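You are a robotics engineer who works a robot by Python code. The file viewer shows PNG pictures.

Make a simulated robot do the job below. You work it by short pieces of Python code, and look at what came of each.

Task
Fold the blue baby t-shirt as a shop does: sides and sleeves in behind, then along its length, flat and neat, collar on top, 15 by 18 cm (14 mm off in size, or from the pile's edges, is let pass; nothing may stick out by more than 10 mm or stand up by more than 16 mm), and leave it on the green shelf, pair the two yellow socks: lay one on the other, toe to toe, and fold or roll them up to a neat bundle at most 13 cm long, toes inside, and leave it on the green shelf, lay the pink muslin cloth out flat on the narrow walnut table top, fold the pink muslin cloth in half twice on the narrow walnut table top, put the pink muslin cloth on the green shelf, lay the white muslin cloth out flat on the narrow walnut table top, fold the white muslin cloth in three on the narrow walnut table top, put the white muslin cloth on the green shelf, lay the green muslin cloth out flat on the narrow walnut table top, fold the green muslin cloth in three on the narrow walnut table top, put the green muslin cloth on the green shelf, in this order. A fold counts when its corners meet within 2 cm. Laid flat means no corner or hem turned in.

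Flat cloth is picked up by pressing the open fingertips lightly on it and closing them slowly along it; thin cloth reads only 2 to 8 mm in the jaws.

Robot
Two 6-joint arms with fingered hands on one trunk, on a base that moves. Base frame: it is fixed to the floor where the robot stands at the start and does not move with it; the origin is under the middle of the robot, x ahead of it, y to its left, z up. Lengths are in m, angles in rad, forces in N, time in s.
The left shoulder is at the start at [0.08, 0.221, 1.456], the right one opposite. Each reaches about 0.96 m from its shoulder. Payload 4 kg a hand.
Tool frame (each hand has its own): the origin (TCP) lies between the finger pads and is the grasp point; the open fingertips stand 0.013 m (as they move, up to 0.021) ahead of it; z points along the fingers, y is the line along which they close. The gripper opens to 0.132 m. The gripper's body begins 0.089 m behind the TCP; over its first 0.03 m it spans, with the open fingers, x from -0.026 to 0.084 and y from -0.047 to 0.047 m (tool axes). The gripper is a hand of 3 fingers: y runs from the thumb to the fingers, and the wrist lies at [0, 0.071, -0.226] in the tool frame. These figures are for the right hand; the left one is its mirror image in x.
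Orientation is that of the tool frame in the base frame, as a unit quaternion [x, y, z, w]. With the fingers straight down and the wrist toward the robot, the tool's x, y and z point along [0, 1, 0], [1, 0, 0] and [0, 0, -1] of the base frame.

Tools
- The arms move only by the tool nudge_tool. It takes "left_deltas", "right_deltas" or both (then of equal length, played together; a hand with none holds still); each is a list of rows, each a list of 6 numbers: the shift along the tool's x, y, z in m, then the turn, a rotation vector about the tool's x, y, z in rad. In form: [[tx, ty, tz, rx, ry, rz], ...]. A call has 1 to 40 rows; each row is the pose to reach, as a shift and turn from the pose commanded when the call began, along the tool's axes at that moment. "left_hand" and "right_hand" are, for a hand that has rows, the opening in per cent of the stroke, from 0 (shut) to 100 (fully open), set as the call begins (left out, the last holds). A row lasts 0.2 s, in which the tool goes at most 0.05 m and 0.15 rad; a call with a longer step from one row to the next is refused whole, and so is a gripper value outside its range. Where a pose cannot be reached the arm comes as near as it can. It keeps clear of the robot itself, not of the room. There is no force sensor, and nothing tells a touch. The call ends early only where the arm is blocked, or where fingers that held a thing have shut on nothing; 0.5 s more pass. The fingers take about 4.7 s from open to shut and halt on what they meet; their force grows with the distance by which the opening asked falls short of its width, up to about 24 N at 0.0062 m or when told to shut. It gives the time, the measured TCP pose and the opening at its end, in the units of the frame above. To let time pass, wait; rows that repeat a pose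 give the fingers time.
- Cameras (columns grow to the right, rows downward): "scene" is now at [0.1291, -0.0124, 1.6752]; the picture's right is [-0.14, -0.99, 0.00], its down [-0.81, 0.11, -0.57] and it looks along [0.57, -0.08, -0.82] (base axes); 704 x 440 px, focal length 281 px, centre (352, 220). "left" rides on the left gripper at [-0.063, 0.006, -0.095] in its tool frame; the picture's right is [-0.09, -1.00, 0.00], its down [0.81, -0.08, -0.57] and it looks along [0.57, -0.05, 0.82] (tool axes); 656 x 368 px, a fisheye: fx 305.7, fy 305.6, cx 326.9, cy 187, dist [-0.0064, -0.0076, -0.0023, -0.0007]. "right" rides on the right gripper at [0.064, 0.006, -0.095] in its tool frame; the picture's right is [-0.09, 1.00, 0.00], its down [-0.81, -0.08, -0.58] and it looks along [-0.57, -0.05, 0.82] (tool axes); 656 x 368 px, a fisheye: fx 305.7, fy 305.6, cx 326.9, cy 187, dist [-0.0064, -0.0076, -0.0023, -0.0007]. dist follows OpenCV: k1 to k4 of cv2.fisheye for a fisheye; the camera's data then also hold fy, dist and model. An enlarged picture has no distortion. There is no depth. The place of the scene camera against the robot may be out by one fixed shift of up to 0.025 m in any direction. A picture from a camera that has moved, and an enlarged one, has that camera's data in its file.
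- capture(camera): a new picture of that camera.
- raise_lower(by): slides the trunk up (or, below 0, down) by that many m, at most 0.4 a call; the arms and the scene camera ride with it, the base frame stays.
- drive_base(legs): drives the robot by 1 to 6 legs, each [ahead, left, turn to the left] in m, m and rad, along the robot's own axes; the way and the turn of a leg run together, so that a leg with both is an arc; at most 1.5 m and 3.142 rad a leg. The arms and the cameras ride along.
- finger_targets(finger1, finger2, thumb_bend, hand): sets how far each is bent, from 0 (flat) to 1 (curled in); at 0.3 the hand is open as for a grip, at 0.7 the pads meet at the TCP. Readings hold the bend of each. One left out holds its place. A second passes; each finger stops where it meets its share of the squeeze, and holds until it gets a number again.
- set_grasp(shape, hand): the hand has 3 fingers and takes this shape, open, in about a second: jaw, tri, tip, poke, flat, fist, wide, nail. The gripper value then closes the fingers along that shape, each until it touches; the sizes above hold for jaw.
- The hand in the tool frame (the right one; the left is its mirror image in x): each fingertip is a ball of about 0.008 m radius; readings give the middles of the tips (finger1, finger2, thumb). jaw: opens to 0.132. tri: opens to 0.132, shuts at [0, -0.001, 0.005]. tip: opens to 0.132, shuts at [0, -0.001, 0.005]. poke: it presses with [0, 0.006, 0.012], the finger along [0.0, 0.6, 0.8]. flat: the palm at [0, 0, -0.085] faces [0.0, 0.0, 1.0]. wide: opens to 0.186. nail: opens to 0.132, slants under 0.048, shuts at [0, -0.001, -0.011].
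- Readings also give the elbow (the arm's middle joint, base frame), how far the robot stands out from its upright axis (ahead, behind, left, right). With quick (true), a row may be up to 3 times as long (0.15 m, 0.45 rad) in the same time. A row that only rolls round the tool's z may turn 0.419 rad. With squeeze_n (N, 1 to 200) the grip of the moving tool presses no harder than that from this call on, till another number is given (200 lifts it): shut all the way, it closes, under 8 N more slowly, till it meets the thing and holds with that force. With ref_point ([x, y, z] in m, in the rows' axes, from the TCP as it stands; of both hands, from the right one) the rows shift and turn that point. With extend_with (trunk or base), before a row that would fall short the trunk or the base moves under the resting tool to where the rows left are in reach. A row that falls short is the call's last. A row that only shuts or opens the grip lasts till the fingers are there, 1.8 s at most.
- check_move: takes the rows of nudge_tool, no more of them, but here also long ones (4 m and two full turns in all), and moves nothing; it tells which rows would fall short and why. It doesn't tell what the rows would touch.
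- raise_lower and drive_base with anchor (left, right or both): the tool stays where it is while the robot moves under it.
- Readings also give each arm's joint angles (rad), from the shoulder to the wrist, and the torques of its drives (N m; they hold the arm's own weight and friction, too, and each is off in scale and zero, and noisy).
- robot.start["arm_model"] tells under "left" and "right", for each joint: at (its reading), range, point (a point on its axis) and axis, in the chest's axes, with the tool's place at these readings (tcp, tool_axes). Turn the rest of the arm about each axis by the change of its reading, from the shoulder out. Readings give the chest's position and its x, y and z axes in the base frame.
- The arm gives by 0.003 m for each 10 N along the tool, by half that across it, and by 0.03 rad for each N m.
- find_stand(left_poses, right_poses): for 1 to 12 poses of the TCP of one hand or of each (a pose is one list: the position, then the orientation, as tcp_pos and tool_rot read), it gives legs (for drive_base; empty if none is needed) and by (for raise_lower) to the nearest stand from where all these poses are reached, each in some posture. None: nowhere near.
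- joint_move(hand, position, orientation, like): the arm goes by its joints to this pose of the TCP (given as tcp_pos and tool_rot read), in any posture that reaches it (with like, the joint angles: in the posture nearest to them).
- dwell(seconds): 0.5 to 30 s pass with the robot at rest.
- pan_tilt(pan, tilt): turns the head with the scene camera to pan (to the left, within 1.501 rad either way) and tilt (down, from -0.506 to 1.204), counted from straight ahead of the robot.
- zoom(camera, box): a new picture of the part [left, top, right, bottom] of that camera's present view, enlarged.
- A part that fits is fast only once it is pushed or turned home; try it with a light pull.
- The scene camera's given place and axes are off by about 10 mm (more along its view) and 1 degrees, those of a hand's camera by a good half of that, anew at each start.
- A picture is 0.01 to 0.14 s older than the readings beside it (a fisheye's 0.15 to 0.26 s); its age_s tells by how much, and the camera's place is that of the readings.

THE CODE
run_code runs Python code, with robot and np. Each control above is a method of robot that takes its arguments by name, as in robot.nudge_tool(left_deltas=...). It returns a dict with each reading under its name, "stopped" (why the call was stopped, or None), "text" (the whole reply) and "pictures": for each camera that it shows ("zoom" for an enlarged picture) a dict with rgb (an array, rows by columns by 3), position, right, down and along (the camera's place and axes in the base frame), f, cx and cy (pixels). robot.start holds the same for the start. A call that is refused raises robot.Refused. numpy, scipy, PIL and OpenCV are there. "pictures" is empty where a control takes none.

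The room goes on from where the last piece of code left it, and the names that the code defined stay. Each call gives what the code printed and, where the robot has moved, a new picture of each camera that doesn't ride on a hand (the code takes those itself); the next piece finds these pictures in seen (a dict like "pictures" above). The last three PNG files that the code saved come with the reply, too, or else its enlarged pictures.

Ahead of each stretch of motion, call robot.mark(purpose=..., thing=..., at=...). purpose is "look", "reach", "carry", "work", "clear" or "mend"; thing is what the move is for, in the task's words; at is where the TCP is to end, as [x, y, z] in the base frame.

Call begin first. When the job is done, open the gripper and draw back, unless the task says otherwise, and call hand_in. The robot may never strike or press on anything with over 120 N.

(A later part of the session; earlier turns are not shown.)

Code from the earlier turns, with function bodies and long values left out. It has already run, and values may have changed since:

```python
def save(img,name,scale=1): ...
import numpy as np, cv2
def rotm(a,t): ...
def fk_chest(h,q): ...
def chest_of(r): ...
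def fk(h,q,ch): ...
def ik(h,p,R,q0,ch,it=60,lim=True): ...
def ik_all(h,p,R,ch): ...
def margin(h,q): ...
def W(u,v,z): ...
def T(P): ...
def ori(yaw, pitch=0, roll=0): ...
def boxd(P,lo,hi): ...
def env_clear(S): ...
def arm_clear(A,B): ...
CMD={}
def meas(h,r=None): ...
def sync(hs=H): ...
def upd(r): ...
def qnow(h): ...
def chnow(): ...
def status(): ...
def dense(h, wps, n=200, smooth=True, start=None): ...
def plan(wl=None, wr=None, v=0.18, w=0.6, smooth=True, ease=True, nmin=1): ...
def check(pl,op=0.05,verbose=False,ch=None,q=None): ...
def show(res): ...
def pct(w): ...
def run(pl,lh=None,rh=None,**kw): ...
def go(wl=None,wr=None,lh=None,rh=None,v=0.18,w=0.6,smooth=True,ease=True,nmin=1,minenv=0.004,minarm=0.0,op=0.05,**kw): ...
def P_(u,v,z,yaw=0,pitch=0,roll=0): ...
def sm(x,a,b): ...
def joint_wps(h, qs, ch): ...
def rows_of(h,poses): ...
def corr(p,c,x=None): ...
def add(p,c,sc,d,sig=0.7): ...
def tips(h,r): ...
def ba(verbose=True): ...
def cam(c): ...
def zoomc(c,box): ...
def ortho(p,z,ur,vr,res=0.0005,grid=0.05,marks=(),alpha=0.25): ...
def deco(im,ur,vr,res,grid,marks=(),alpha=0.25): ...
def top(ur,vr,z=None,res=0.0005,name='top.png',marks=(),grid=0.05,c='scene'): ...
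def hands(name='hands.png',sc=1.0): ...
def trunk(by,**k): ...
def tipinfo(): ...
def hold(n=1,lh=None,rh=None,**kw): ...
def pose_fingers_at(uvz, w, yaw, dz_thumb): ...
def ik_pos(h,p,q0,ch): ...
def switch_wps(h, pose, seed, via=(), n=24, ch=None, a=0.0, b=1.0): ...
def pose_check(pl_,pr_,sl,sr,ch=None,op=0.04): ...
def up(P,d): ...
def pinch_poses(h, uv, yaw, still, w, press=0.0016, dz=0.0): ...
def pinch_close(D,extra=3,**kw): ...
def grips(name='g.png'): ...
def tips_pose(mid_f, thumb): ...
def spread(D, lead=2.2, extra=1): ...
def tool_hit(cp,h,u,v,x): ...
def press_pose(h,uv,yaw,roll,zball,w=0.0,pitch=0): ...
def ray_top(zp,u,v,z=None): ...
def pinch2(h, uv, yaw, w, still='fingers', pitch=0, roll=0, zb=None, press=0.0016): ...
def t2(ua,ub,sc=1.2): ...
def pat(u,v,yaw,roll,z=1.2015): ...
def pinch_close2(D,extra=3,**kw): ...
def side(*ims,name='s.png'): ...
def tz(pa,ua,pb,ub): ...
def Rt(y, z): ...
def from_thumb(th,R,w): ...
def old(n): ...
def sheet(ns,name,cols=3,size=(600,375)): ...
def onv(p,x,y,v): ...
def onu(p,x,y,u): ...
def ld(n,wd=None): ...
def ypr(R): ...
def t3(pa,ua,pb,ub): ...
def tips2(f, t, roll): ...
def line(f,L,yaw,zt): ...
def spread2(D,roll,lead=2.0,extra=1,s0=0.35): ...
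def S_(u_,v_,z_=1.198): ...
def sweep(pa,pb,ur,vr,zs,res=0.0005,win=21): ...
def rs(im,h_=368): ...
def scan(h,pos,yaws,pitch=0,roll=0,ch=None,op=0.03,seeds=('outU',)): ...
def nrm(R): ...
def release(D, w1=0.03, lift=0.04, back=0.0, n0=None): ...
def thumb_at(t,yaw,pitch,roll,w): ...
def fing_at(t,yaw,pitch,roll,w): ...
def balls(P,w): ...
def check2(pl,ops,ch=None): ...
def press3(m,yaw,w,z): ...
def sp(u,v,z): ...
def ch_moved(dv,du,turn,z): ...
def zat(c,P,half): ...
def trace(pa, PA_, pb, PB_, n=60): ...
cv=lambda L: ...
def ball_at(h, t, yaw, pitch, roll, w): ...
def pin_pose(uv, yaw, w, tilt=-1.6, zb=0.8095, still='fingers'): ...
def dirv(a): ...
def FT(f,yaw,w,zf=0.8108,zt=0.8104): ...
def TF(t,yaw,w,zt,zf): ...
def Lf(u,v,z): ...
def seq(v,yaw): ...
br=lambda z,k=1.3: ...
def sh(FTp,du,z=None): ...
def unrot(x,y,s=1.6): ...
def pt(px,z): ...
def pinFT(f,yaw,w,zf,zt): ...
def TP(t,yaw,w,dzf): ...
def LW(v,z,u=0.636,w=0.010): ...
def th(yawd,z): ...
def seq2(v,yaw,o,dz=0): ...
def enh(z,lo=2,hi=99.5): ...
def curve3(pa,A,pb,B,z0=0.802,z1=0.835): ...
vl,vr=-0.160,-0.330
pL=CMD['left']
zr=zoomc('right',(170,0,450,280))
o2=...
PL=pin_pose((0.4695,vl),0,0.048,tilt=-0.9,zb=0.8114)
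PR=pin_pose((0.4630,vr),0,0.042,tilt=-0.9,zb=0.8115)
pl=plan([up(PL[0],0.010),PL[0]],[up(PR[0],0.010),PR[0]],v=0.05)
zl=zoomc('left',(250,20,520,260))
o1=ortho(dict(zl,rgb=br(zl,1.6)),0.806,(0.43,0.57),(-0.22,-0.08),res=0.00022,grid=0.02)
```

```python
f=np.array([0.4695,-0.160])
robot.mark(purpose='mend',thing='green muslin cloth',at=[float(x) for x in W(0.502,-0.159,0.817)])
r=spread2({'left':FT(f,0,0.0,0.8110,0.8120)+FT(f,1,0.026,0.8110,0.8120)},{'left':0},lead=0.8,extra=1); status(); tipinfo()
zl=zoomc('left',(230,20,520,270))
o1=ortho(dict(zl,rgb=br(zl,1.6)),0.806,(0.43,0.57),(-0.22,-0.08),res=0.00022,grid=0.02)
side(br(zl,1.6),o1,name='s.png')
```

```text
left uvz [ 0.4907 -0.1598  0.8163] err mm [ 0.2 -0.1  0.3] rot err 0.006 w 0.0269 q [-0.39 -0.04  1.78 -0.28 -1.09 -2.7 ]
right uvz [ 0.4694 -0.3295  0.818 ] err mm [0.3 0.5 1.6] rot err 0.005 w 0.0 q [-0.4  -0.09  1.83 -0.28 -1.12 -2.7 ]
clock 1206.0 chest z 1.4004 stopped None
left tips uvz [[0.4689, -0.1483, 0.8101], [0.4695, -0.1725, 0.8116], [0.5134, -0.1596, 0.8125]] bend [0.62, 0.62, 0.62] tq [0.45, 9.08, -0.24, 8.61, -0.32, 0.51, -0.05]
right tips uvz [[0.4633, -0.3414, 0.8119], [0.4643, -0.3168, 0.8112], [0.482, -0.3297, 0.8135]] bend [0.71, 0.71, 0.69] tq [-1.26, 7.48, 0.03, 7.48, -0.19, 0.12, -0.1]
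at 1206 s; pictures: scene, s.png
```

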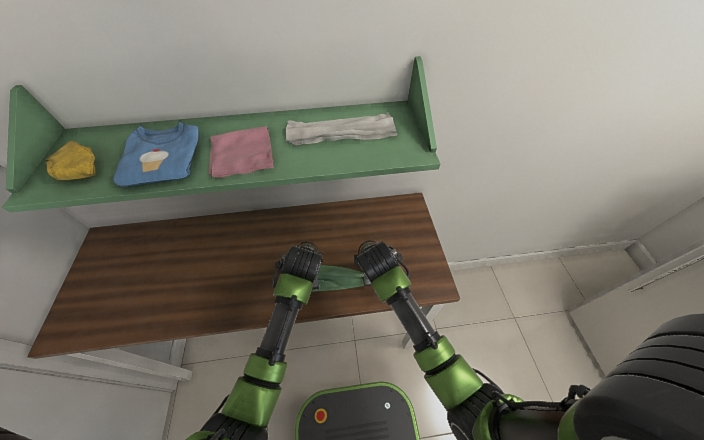

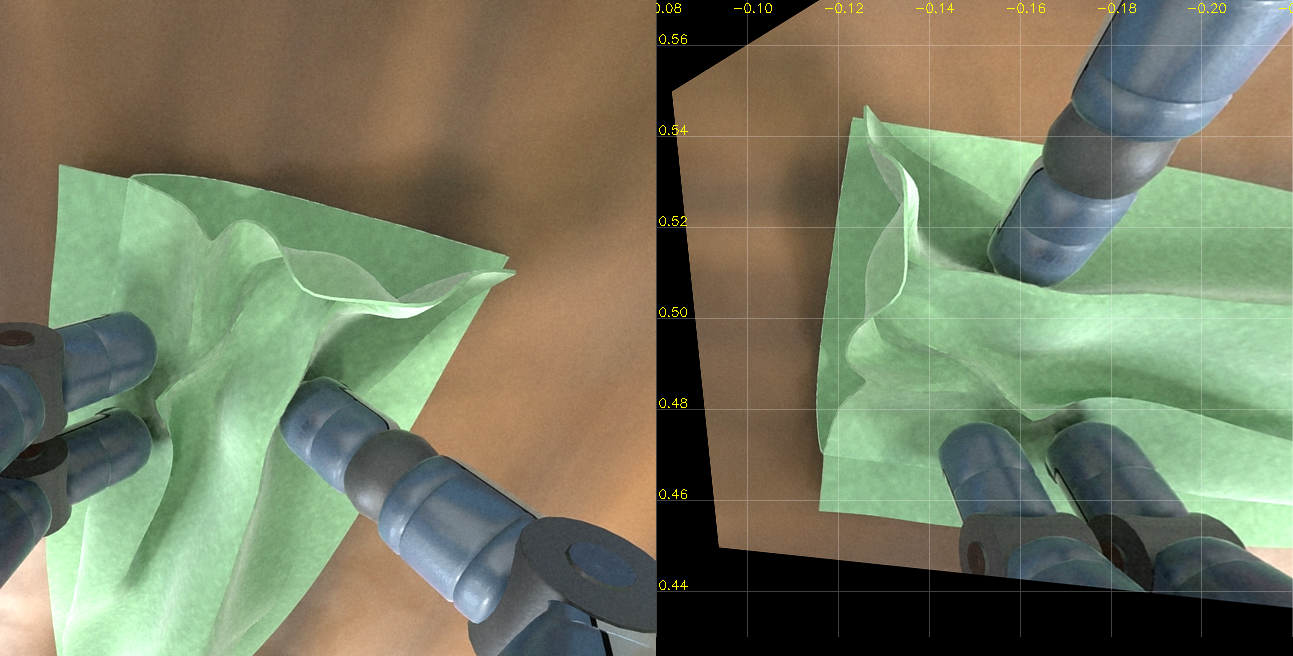

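```python
r=spread2({'left':FT(f,1,0.026,0.8110,0.8120)+FT(f,3,0.045,0.8110,0.8118)},{'left':0},lead=0.6,extra=2); status(); tipinfo()
zl=zoomc('left',(210,20,520,280))
o1=ortho(dict(zl,rgb=br(zl,1.6)),0.806,(0.43,0.57),(-0.22,-0.08),res=0.00022,grid=0.02)
side(br(zl,1.6),o1,name='s.png')
```

```text
left uvz [ 0.5002 -0.1584  0.8167] err mm [0.2 0.  0.8] rot err 0.0 w 0.0448 q [-0.38 -0.02  1.75 -0.3  -1.1  -2.66]
right uvz [ 0.4694 -0.3295  0.818 ] err mm [0.3 0.5 1.6] rot err 0.005 w 0.0 q [-0.4  -0.09  1.84 -0.28 -1.12 -2.7 ]
clock 1207.2 chest z 1.4004 stopped None
left tips uvz [[0.4694, -0.148, 0.8106], [0.4696, -0.1719, 0.8121], [0.5317, -0.1562, 0.8129]] bend [0.56, 0.56, 0.56] tq [1.08, 9.57, -0.29, 8.69, -0.35, 0.39, -0.04]
right tips uvz [[0.4633, -0.3414, 0.8119], [0.4643, -0.3168, 0.8112], [0.482, -0.3297, 0.8135]] bend [0.71, 0.71, 0.69] tq [-0.66, 7.46, -0.37, 7.81, -0.13, 0.21, -0.11]
at 1207 s; pictures: scene, s.png
```

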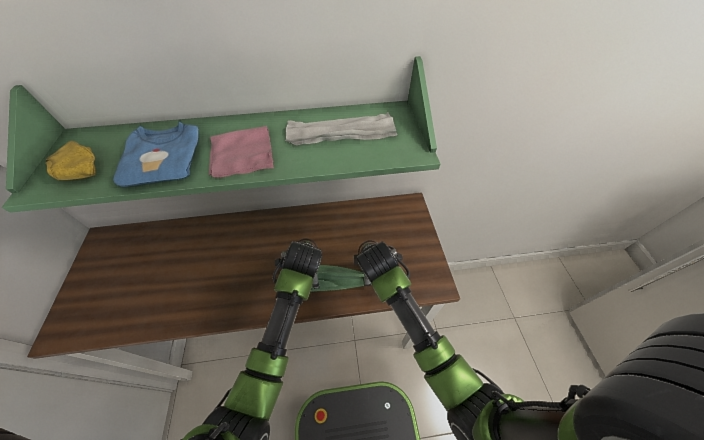

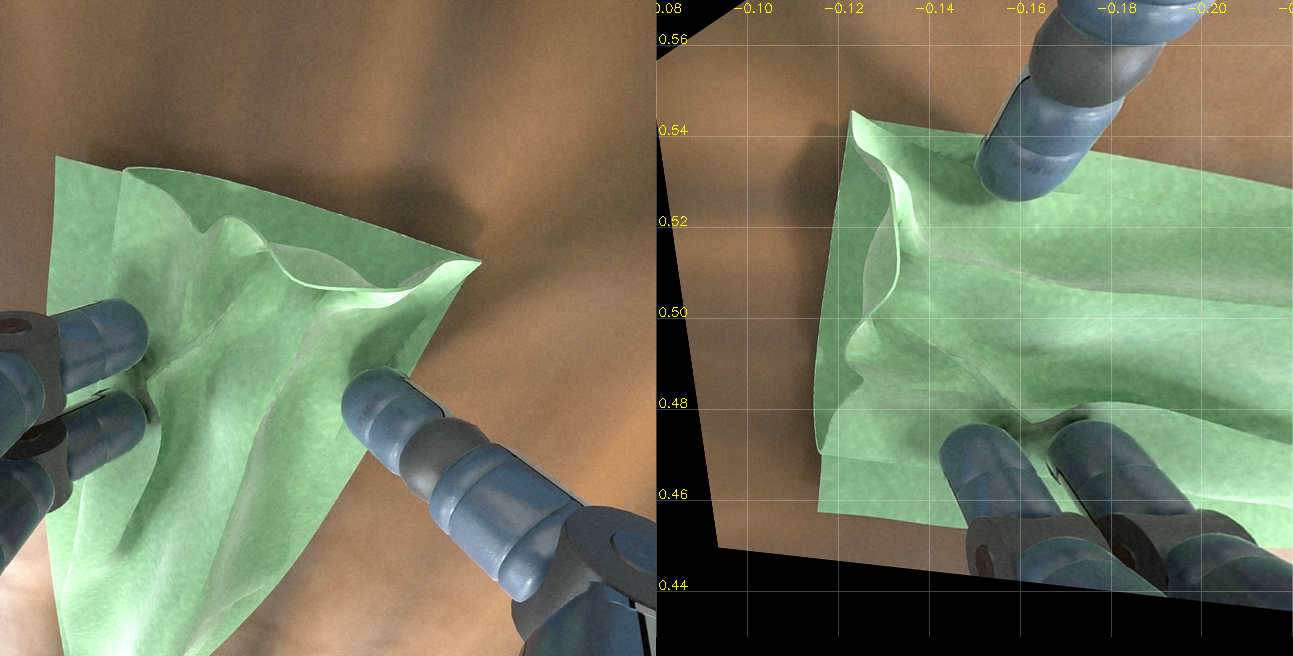

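```python
PL=pin_pose((0.4740,vl),0,0.033,tilt=-1.5,zb=0.8108)
print(balls(PL[0],0.033))
pL=CMD['left']
robot.mark(purpose='reach',thing='green muslin cloth',at=[float(x) for x in PL[1][0]])
pl=plan([up(pL,0.008),up(PL[0],0.013)],None,v=0.03,nmin=4); r=run(pl,0.033,None); status()
pl=plan([PL[0]],None,v=0.035,nmin=3); r=run(pl); tipinfo()
zl0=zoomc('left',(210,20,520,280))
pinch_close({'left':PL},extra=3); status(); tipinfo()
zl=zoomc('left',(230,20,500,270))
side(br(zl0,1.6),br(zl,1.6),name='s.png')
```

```text
[[0.4745, -0.172, 0.8108], [0.4745, -0.148, 0.8108], [0.5245, -0.16, 0.8105]]
STOPPED stopped in row 5 (left hand): the held thing left the tool; the commanded pose is now the measured one
left uvz [ 0.4992 -0.1602  0.8285] err mm [0. 0. 0.] rot err 0.0 w 0.0315 q [-0.38 -0.01  1.78 -0.26 -1.13 -2.73]
right uvz [ 0.4693 -0.3295  0.8186] err mm [0.3 0.5 2.2] rot err 0.005 w 0.0 q [-0.4  -0.09  1.84 -0.28 -1.13 -2.7 ]
clock 1209.0 chest z 1.4003 stopped stopped in row 5 (left hand): the held thing left the tool; the commanded pose is now the measured one
left tips uvz [[0.4748, -0.1484, 0.8118], [0.4744, -0.1719, 0.8118], [0.5237, -0.16, 0.812]] bend [0.6, 0.6, 0.61] tq [1.32, 7.65, -0.36, 8.17, -0.04, 0.34, -0.09]
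right tips uvz [[0.4638, -0.3418, 0.813], [0.464, -0.3167, 0.8119], [0.4817, -0.3297, 0.8141]] bend [0.71, 0.71, 0.69] tq [-0.53, 9.28, 0.38, 8.31, -0.26, 0.37, -0.1]
left uvz [ 0.4804 -0.1599  0.8169] err mm [0.3 0.1 1.3] rot err 0.006 w 0.0 q [-0.39 -0.06  1.8  -0.27 -1.12 -2.72]
right uvz [ 0.4692 -0.3295  0.8187] err mm [0.1 0.5 2.3] rot err 0.005 w 0.0 q [-0.4  -0.09  1.84 -0.28 -1.12 -2.7 ]
clock 1212.3 chest z 1.4004 stopped None
left tips uvz [[0.474, -0.148, 0.8104], [0.4742, -0.1723, 0.8123], [0.4895, -0.1598, 0.8123]] bend [0.71, 0.71, 0.7] tq [0.75, 6.83, -0.25, 7.37, -0.18, 0.08, -0.09]
right tips uvz [[0.4639, -0.3418, 0.813], [0.4641, -0.3167, 0.8119], [0.4818, -0.3297, 0.8141]] bend [0.71, 0.71, 0.69] tq [-1.08, 7.8, -0.98, 8.86, -0.33, 0.39, -0.09]
at 1212 s; pictures: scene, s.png
```

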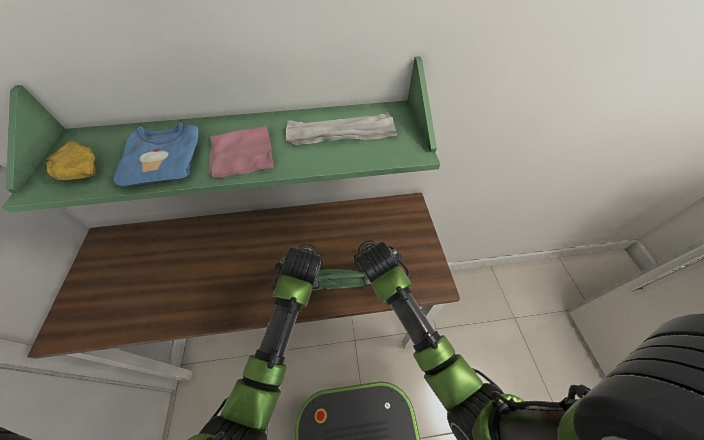

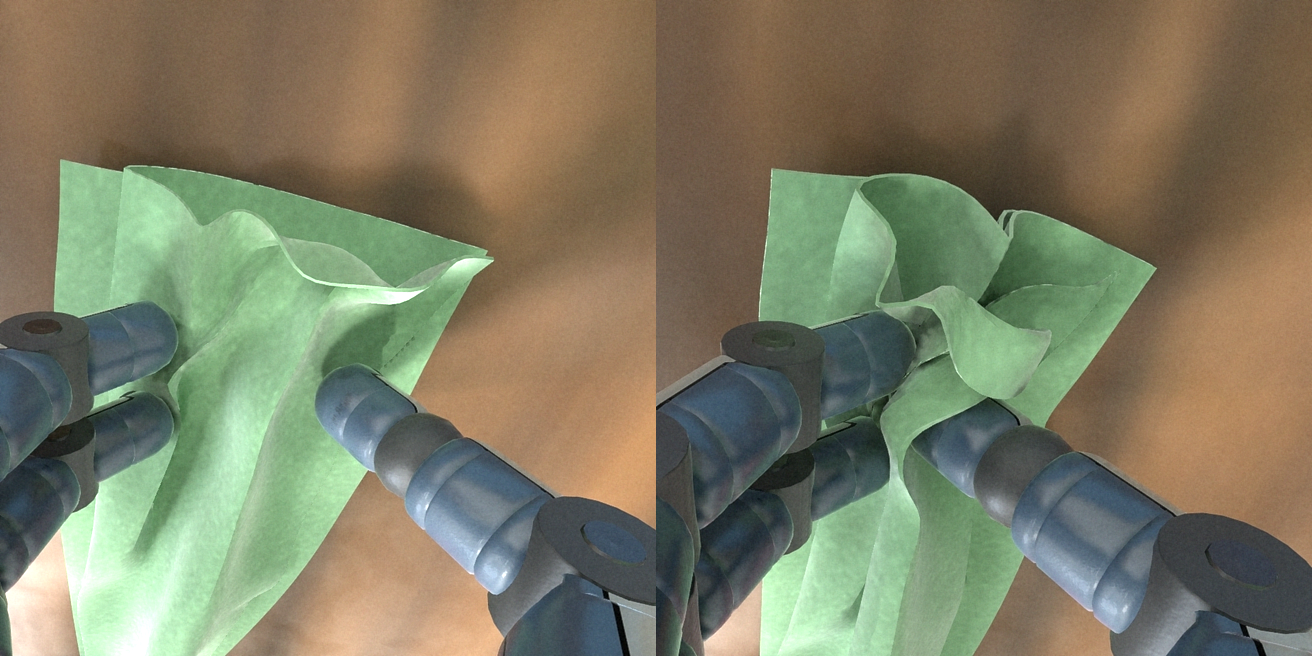

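```python
robot.mark(purpose='carry',thing='green muslin cloth',at=[float(x) for x in W(0.59,-0.28,1.197)])
go([P_(0.478,vl-0.0005,0.832,0),P_(0.470,vl-0.001,0.855,0)],[P_(0.468,vr+0.0005,0.832,0),P_(0.463,vr+0.001,0.855,0)],v=0.05,op=0.0,minenv=-0.01)
a,b=hands(sc=1.2); status(); tipinfo()
grips()
zs=zoomc('scene',(290,245,390,305)); save(br(zs,1.4),'c.png')
```

```text
left uvz [ 0.4702 -0.1608  0.8548] err mm [ 0.2  0.2 -0.2] rot err 0.004 w 0.0 q [-0.41 -0.08  1.93 -0.27 -1.2  -2.72]
right uvz [ 0.4637 -0.3287  0.8564] err mm [0.7 0.3 1.4] rot err 0.009 w 0.0 q [-0.41 -0.1   1.95 -0.28 -1.22 -2.71]
clock 1214.1 chest z 1.4004 stopped None
left tips uvz [[0.4645, -0.1488, 0.848], [0.4649, -0.1724, 0.8502], [0.4792, -0.1608, 0.8511]] bend [0.7, 0.71, 0.7] tq [1.35, 7.67, -0.26, 9.17, -0.18, 0.42, -0.13]
right tips uvz [[0.4584, -0.341, 0.8507], [0.4587, -0.3159, 0.8495], [0.4764, -0.3289, 0.852]] bend [0.71, 0.71, 0.69] tq [-0.95, 9.28, 0.0, 8.54, -0.29, 0.36, -0.2]
at 1214 s; pictures: scene, hands.png, g.png, c.png
```

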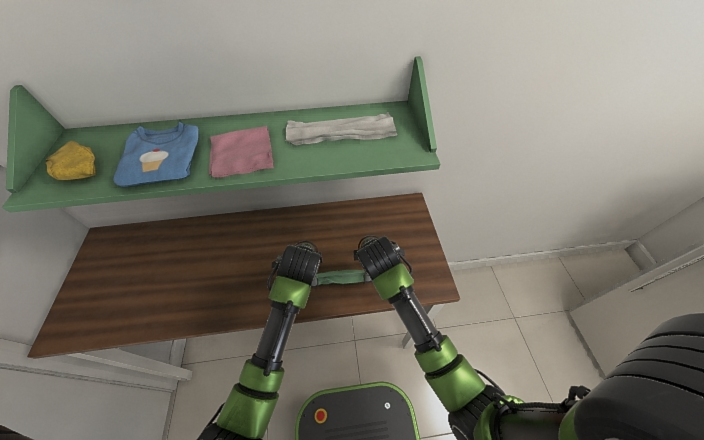

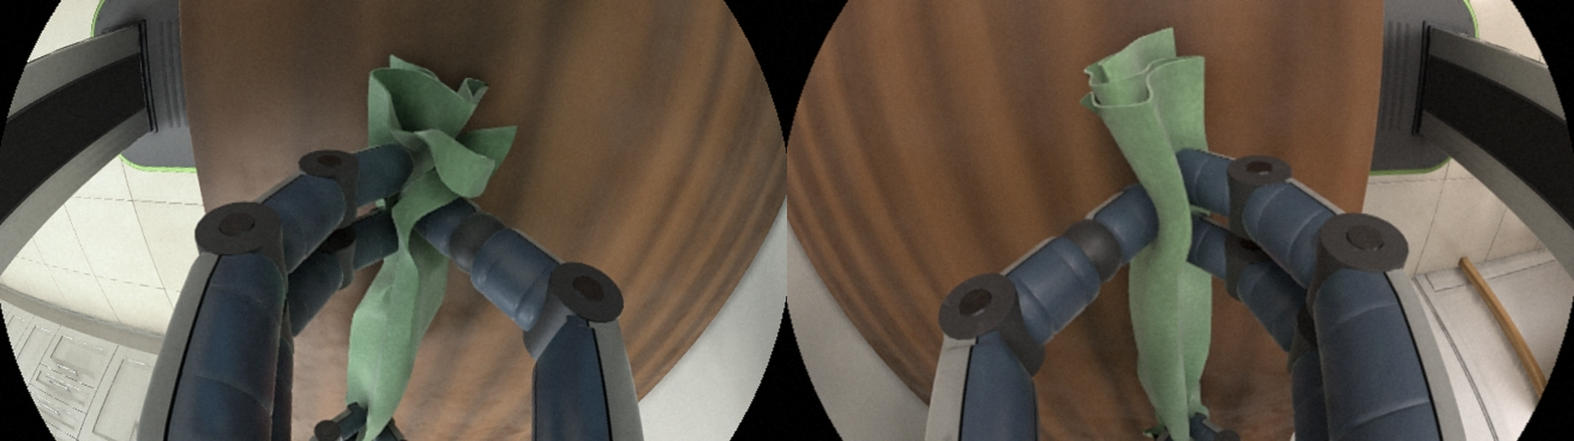

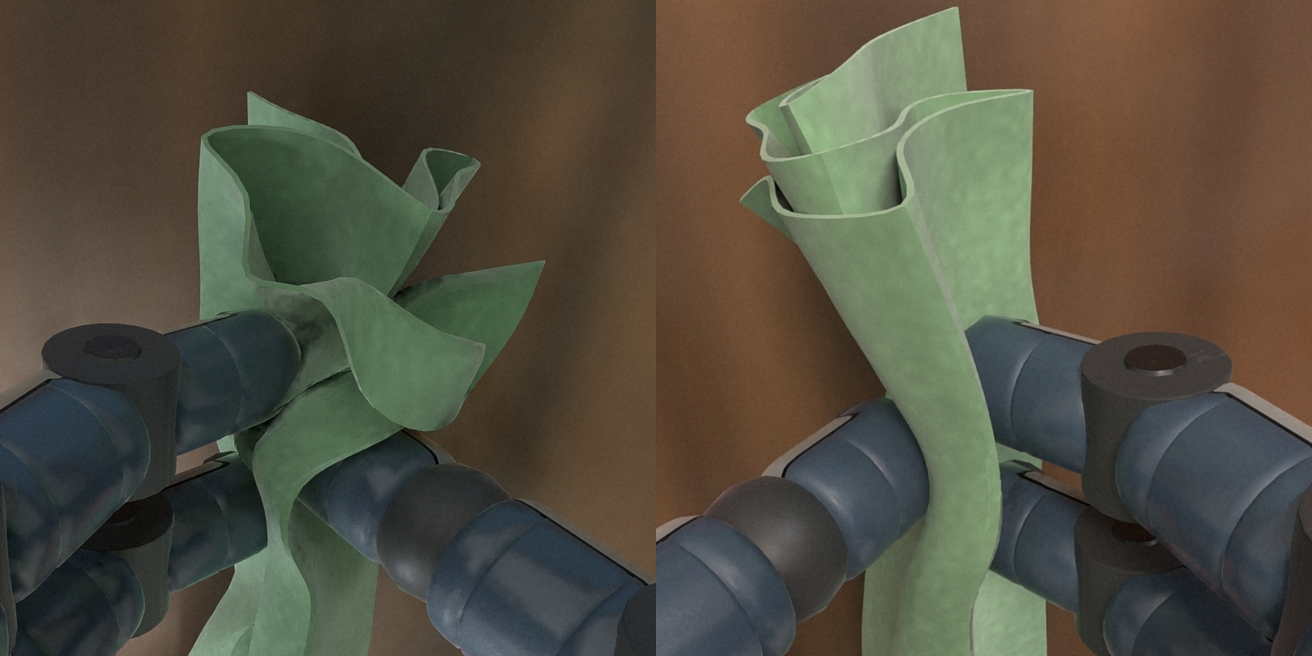

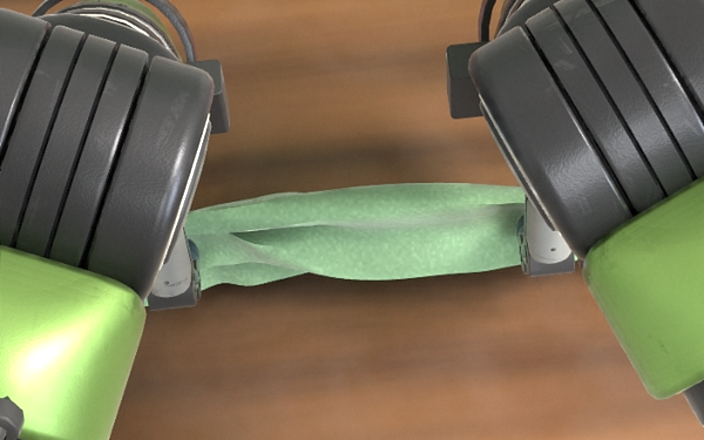

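```python
vl,vr=-0.196,-0.364
pl=plan([P_(0.463,-0.174,0.93,0),P_(0.462,vl,1.045,0)],[P_(0.454,-0.342,0.93,0),P_(0.452,vr,1.045,0)],v=0.16); r=check2(pl,{'left':0.0,'right':0.0})
if r[0]<0.002 and r[1]>0.002 and r[2]>0.005:
    run(pl); trunk(0.182); status(); a,b=hands(sc=1.2)
    zs=top((0.52,0.83),(-0.52,0.05),z=1.184,res=0.0005)
```

```text
ik 0.0 mar 0.07 (0.041, 'palm', 'shelf', 'left', 8) (0.061, 'wrist', 'wrist', 0) 9 {'left': [-0.5, 0.18, 2.25, -0.32, -1.78, -2.81], 'right': [-0.32, 0.09, 2.36, -0.21, -1.78, -2.93]}
left uvz [ 0.462 -0.196  1.226] err mm [0. 0. 0.] rot err 0.0 w 0.0 q [-0.51  0.17  2.26 -0.32 -1.78 -2.81]
right uvz [ 0.4531 -0.3643  1.2277] err mm [0. 0. 0.] rot err 0.0 w 0.0 q [-0.32  0.09  2.37 -0.21 -1.79 -2.93]
clock 1219.2 chest z 1.5827 stopped None
at 1219 s; pictures: scene, hands.png, top.png
```

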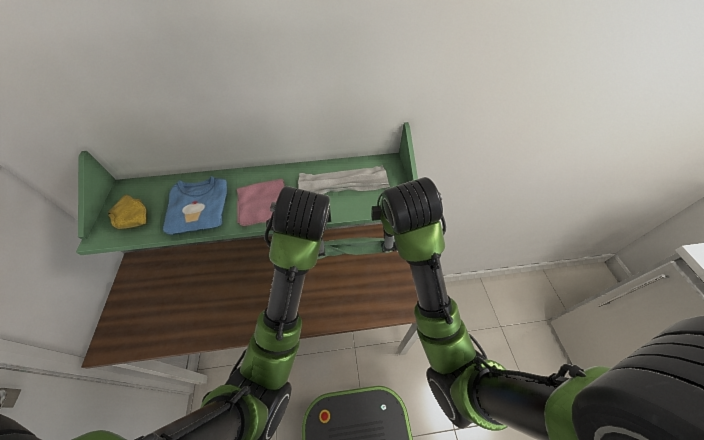

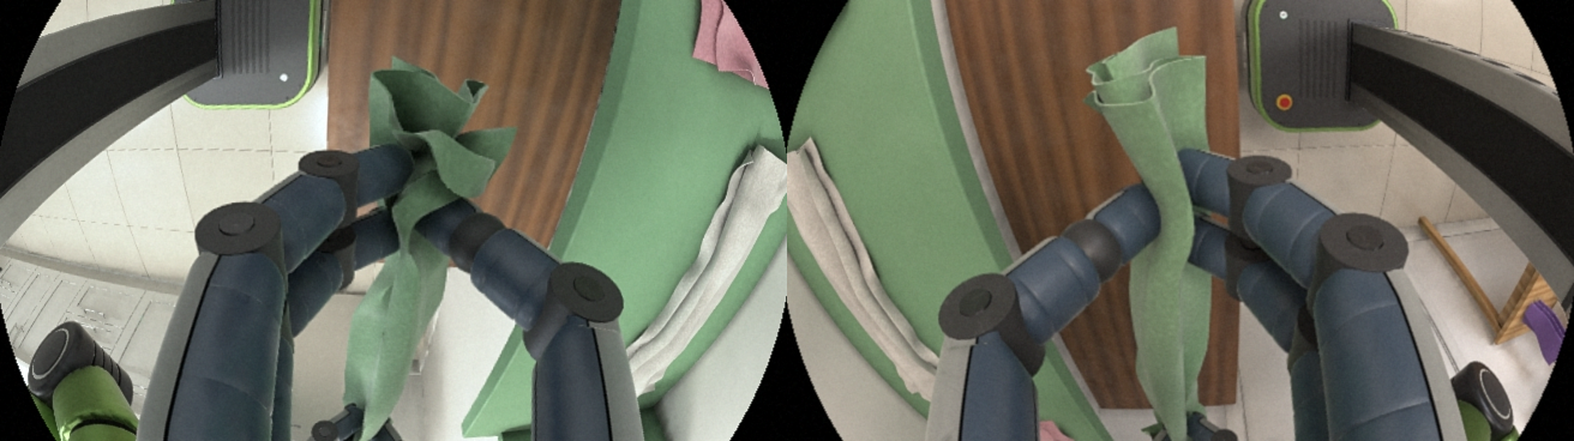

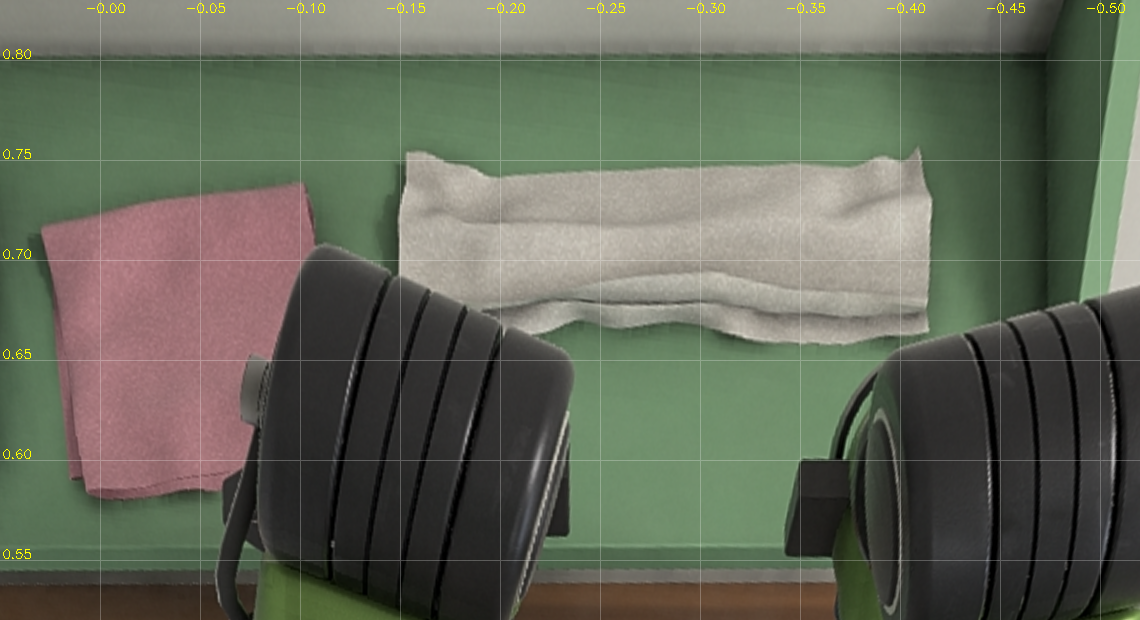

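```python
SL=pin_pose((0.585,vl),0,0.0,tilt=-1.2,zb=1.1912)[1];SR=pin_pose((0.5755,vr),-1.5,0.0,tilt=-1.2,zb=1.1908)[1]
print(T(SL[0]),T(SR[0]))
wl=[P_(0.50,vl,1.25,0),P_(0.56,vl,1.25,0),P_(0.588,vl,1.238,0),up(SL,0.026)]
wr=[P_(0.49,vr,1.25,-1),P_(0.55,vr,1.25,-1.5),P_(0.5785,vr,1.238,-1.5),up(SR,0.026)]
pl=plan(wl,wr,v=0.11); r=check2(pl,{'left':0.0,'right':0.0})
if r[0]<0.002 and r[1]>0.002 and r[2]>0.005:
    run(pl); status(); a,b=hands('h0.png',sc=1.2)
    za=zoomc('left',[250,190,420,368]);zb=zoomc('right',[250,190,420,368]); side(br(za,1.4),br(zb,1.2),name='a.png')
    zs=zoomc('scene',[300,180,400,235]); save(br(zs,1.2),'c.png',1.6)
```

```text
[ 0.5911 -0.196   1.1961] [ 0.5816 -0.3642  1.1957]
ik 0.0 mar 0.05 (0.026, 'cam', 'brR', 'right', 8) (0.059, 'wrist', 'wrist', 2) 9 {'left': [-0.37, 0.43, 1.83, -0.23, -1.62, -2.86], 'right': [-0.23, 0.36, 1.95, -0.16, -1.65, -2.95]}
left uvz [ 0.5902 -0.1956  1.2233] err mm [-0.9  0.4  1.2] rot err 0.007 w 0.0 q [-0.38  0.42  1.86 -0.23 -1.64 -2.86]
right uvz [ 0.5812 -0.3643  1.2229] err mm [-0.4 -0.2  1.2] rot err 0.003 w 0.0 q [-0.23  0.35  1.97 -0.16 -1.66 -2.95]
clock 1222.4 chest z 1.5827 stopped None
at 1222 s; pictures: scene, h0.png, a.png, c.png
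```

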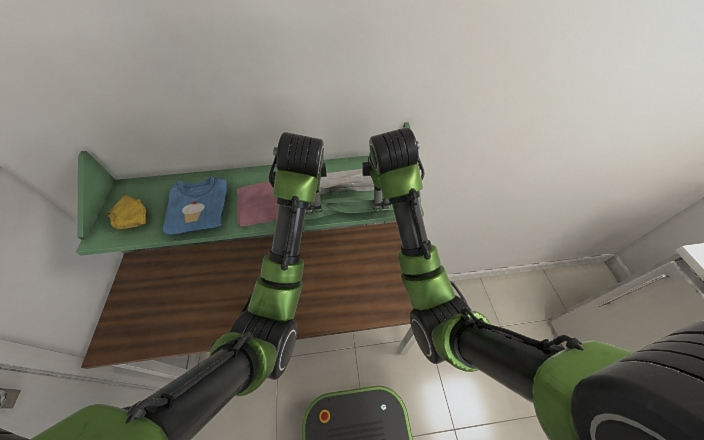

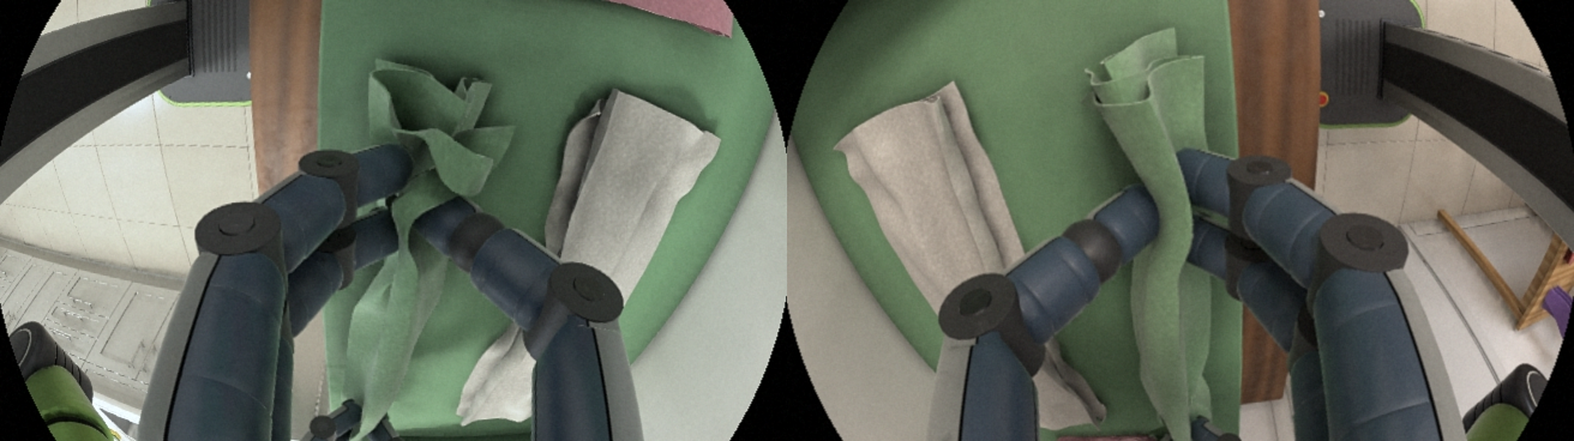

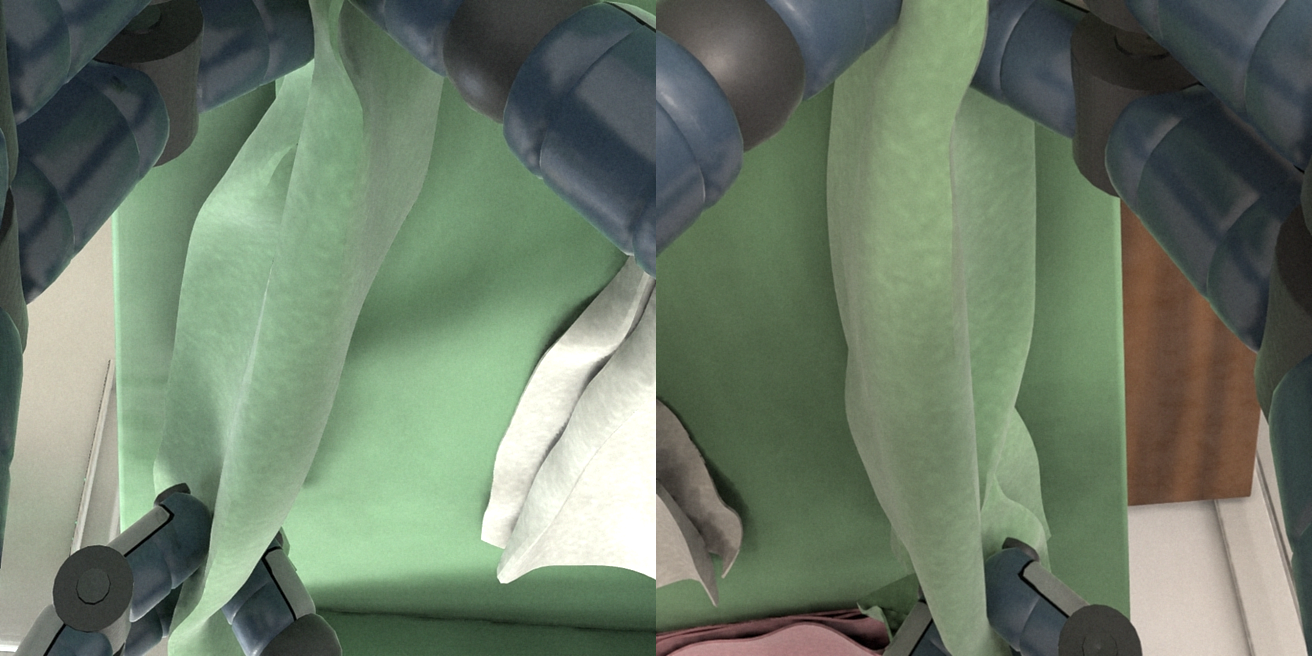

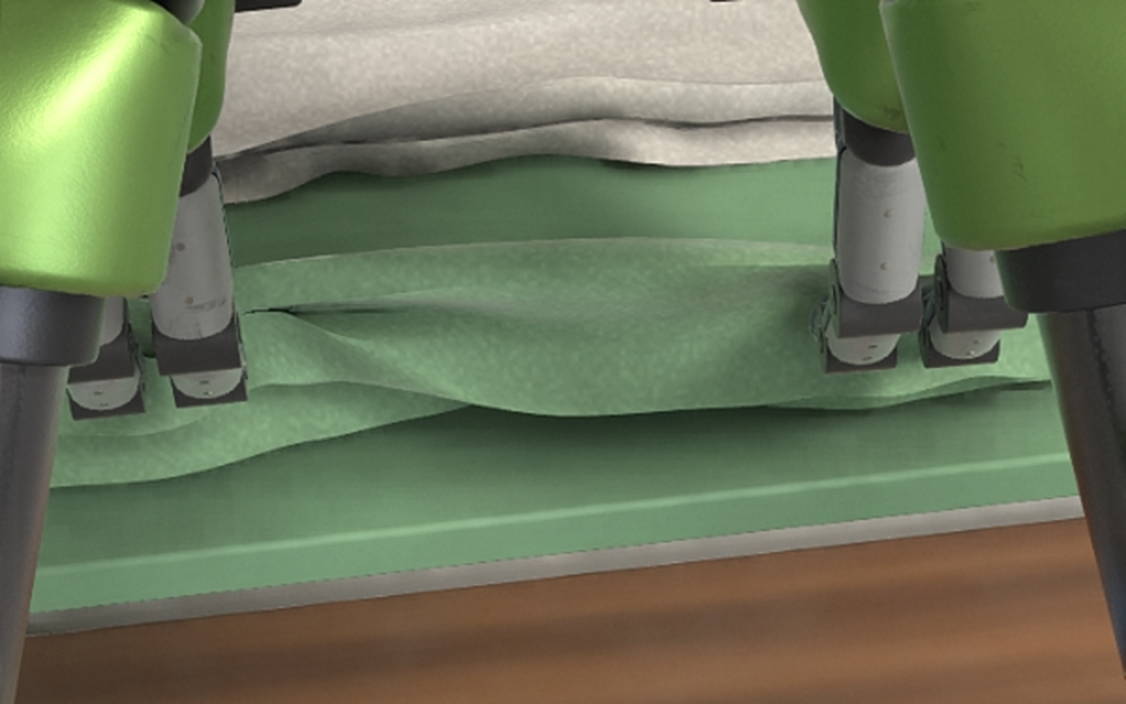

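```python
go([SL],[SR],v=0.025,op=0.0,minenv=-0.005); status(); tipinfo(); a,b=hands('h0.png',sc=1.2)
za=zoomc('left',[250,190,420,368]);zb=zoomc('right',[250,190,420,368]); side(br(za,1.4),br(zb,1.2),name='a.png')
zs=zoomc('scene',[300,180,400,235]); save(br(zs,1.2),'c.png',1.6)
```

```text
left uvz [ 0.59   -0.1951  1.1983] err mm [-1.1  0.9  2.2] rot err 0.007 w 0.0 q [-0.37  0.39  1.83 -0.23 -1.57 -2.84]
right uvz [ 0.5812 -0.3642  1.1991] err mm [-0.4 -0.1  3.4] rot err 0.005 w 0.0 q [-0.23  0.32  1.94 -0.16 -1.59 -2.94]
clock 1224.3 chest z 1.5827 stopped None
left tips uvz [[0.584, -0.1832, 1.1916], [0.5848, -0.2068, 1.1938], [0.5989, -0.1951, 1.1944]] bend [0.7, 0.71, 0.7] tq [0.8, 14.31, -0.3, 7.17, -0.17, 0.45, -0.06]
right tips uvz [[0.5756, -0.3765, 1.1934], [0.5764, -0.3514, 1.1923], [0.5938, -0.3647, 1.1946]] bend [0.71, 0.71, 0.69] tq [-0.74, 14.13, -0.17, 7.36, -0.2, 0.38, -0.05]
at 1224 s; pictures: scene, h0.png, a.png, c.png
```

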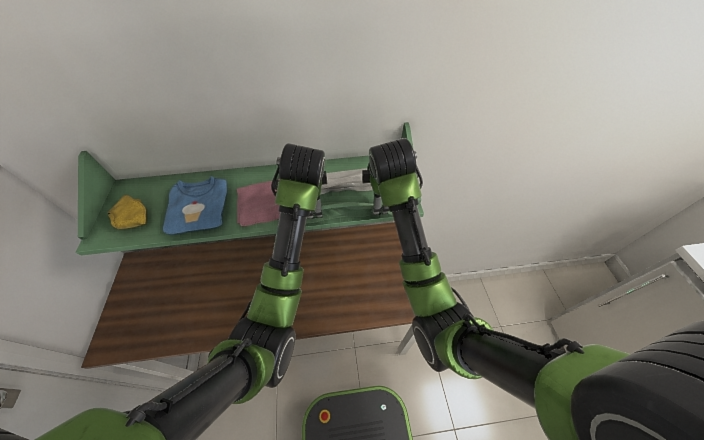

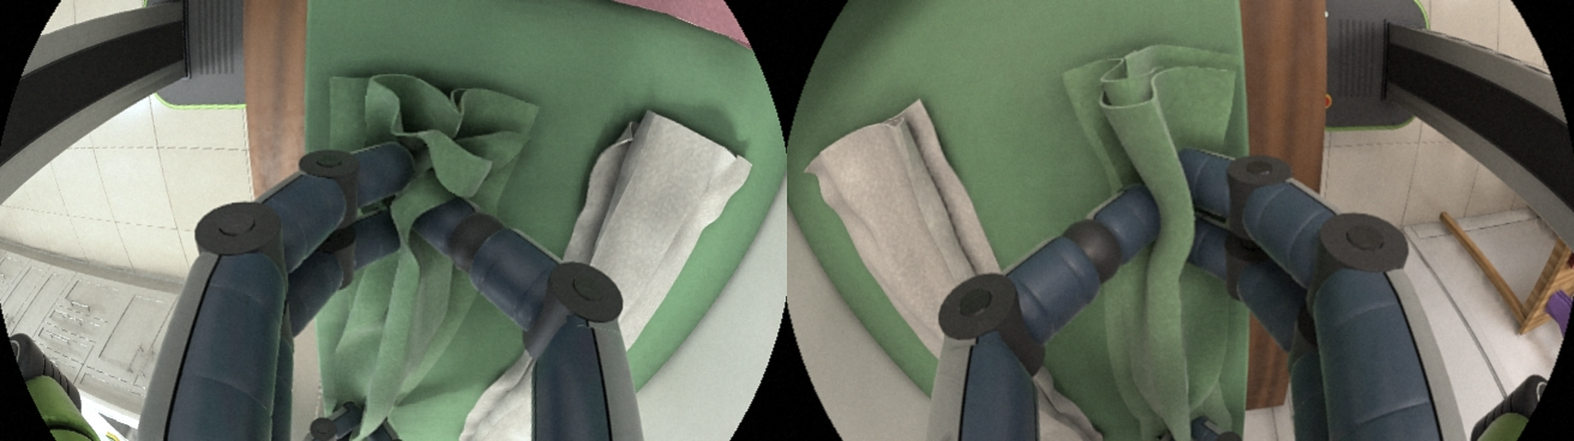

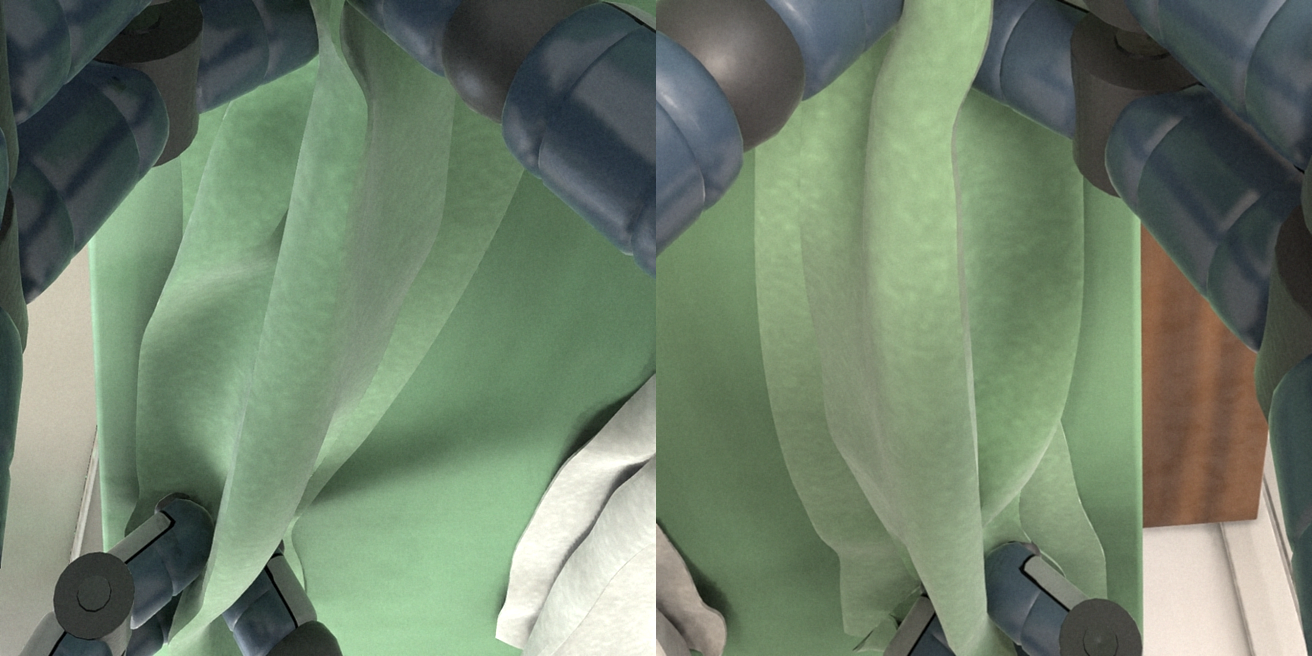

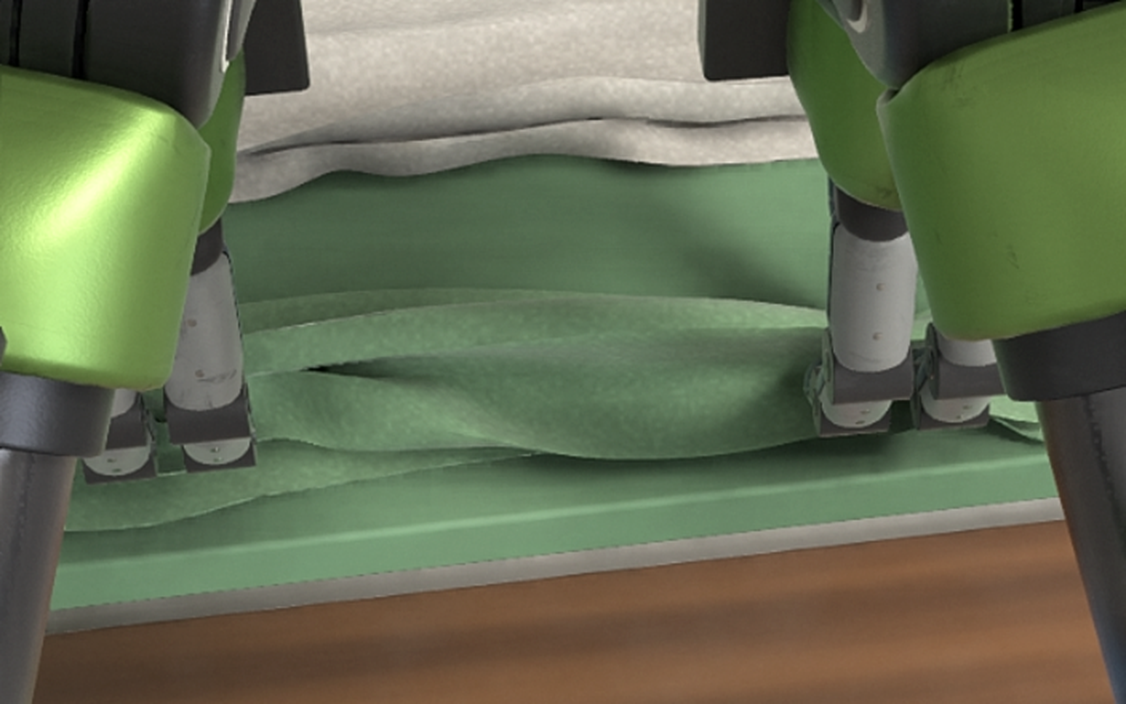

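```python
robot.mark(purpose='carry',thing='green muslin cloth',at=[float(x) for x in W(0.61,-0.28,1.197)])
fl=np.array([0.585,vl]);fr=np.array([0.5758,vr])
Dd={'left':FT(fl,0,0.0,1.1914,1.1914)+FT(fl+[0.0005,0.001],0,0.035,1.1914,1.1912),'right':FT(fr,-1.5,0.0,1.1916,1.1916)+FT(fr+[0.0005,-0.001],-1.5,0.043,1.1916,1.1914)}
spread2(Dd,{'left':0,'right':0},lead=0.8,extra=1)
status(); tipinfo(); a,b=hands(sc=1.2); zs=zoomc('scene',[300,180,400,235]); save(br(zs,1.2),'c.png',1.6)
zl=zoomc('left',(210,20,500,280)); zr=zoomc('right',(160,10,450,280)); side(br(zl,1.5),br(zr,1.3),name='s.png')
```

```text
left uvz [ 0.6102 -0.1938  1.197 ] err mm [-0.9  1.2  1.2] rot err 0.007 w 0.0354 q [-0.36  0.43  1.76 -0.22 -1.55 -2.85]
right uvz [ 0.605  -0.3661  1.1976] err mm [-0.9 -0.4  1.6] rot err 0.004 w 0.0314 q [-0.22  0.37  1.86 -0.15 -1.56 -2.95]
clock 1226.4 chest z 1.5827 stopped None
left tips uvz [[0.5848, -0.1823, 1.1932], [0.5844, -0.2065, 1.1932], [0.6362, -0.1941, 1.1935]] bend [0.59, 0.59, 0.6] tq [0.46, 17.15, -0.23, 8.04, -0.22, 0.51, -0.06]
right tips uvz [[0.5821, -0.3777, 1.1934], [0.5834, -0.3536, 1.1932], [0.6289, -0.3665, 1.1936]] bend [0.62, 0.61, 0.6] tq [-0.64, 17.38, -0.16, 8.12, -0.23, 0.53, -0.12]
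at 1226 s; pictures: scene, hands.png, c.png, s.png
```

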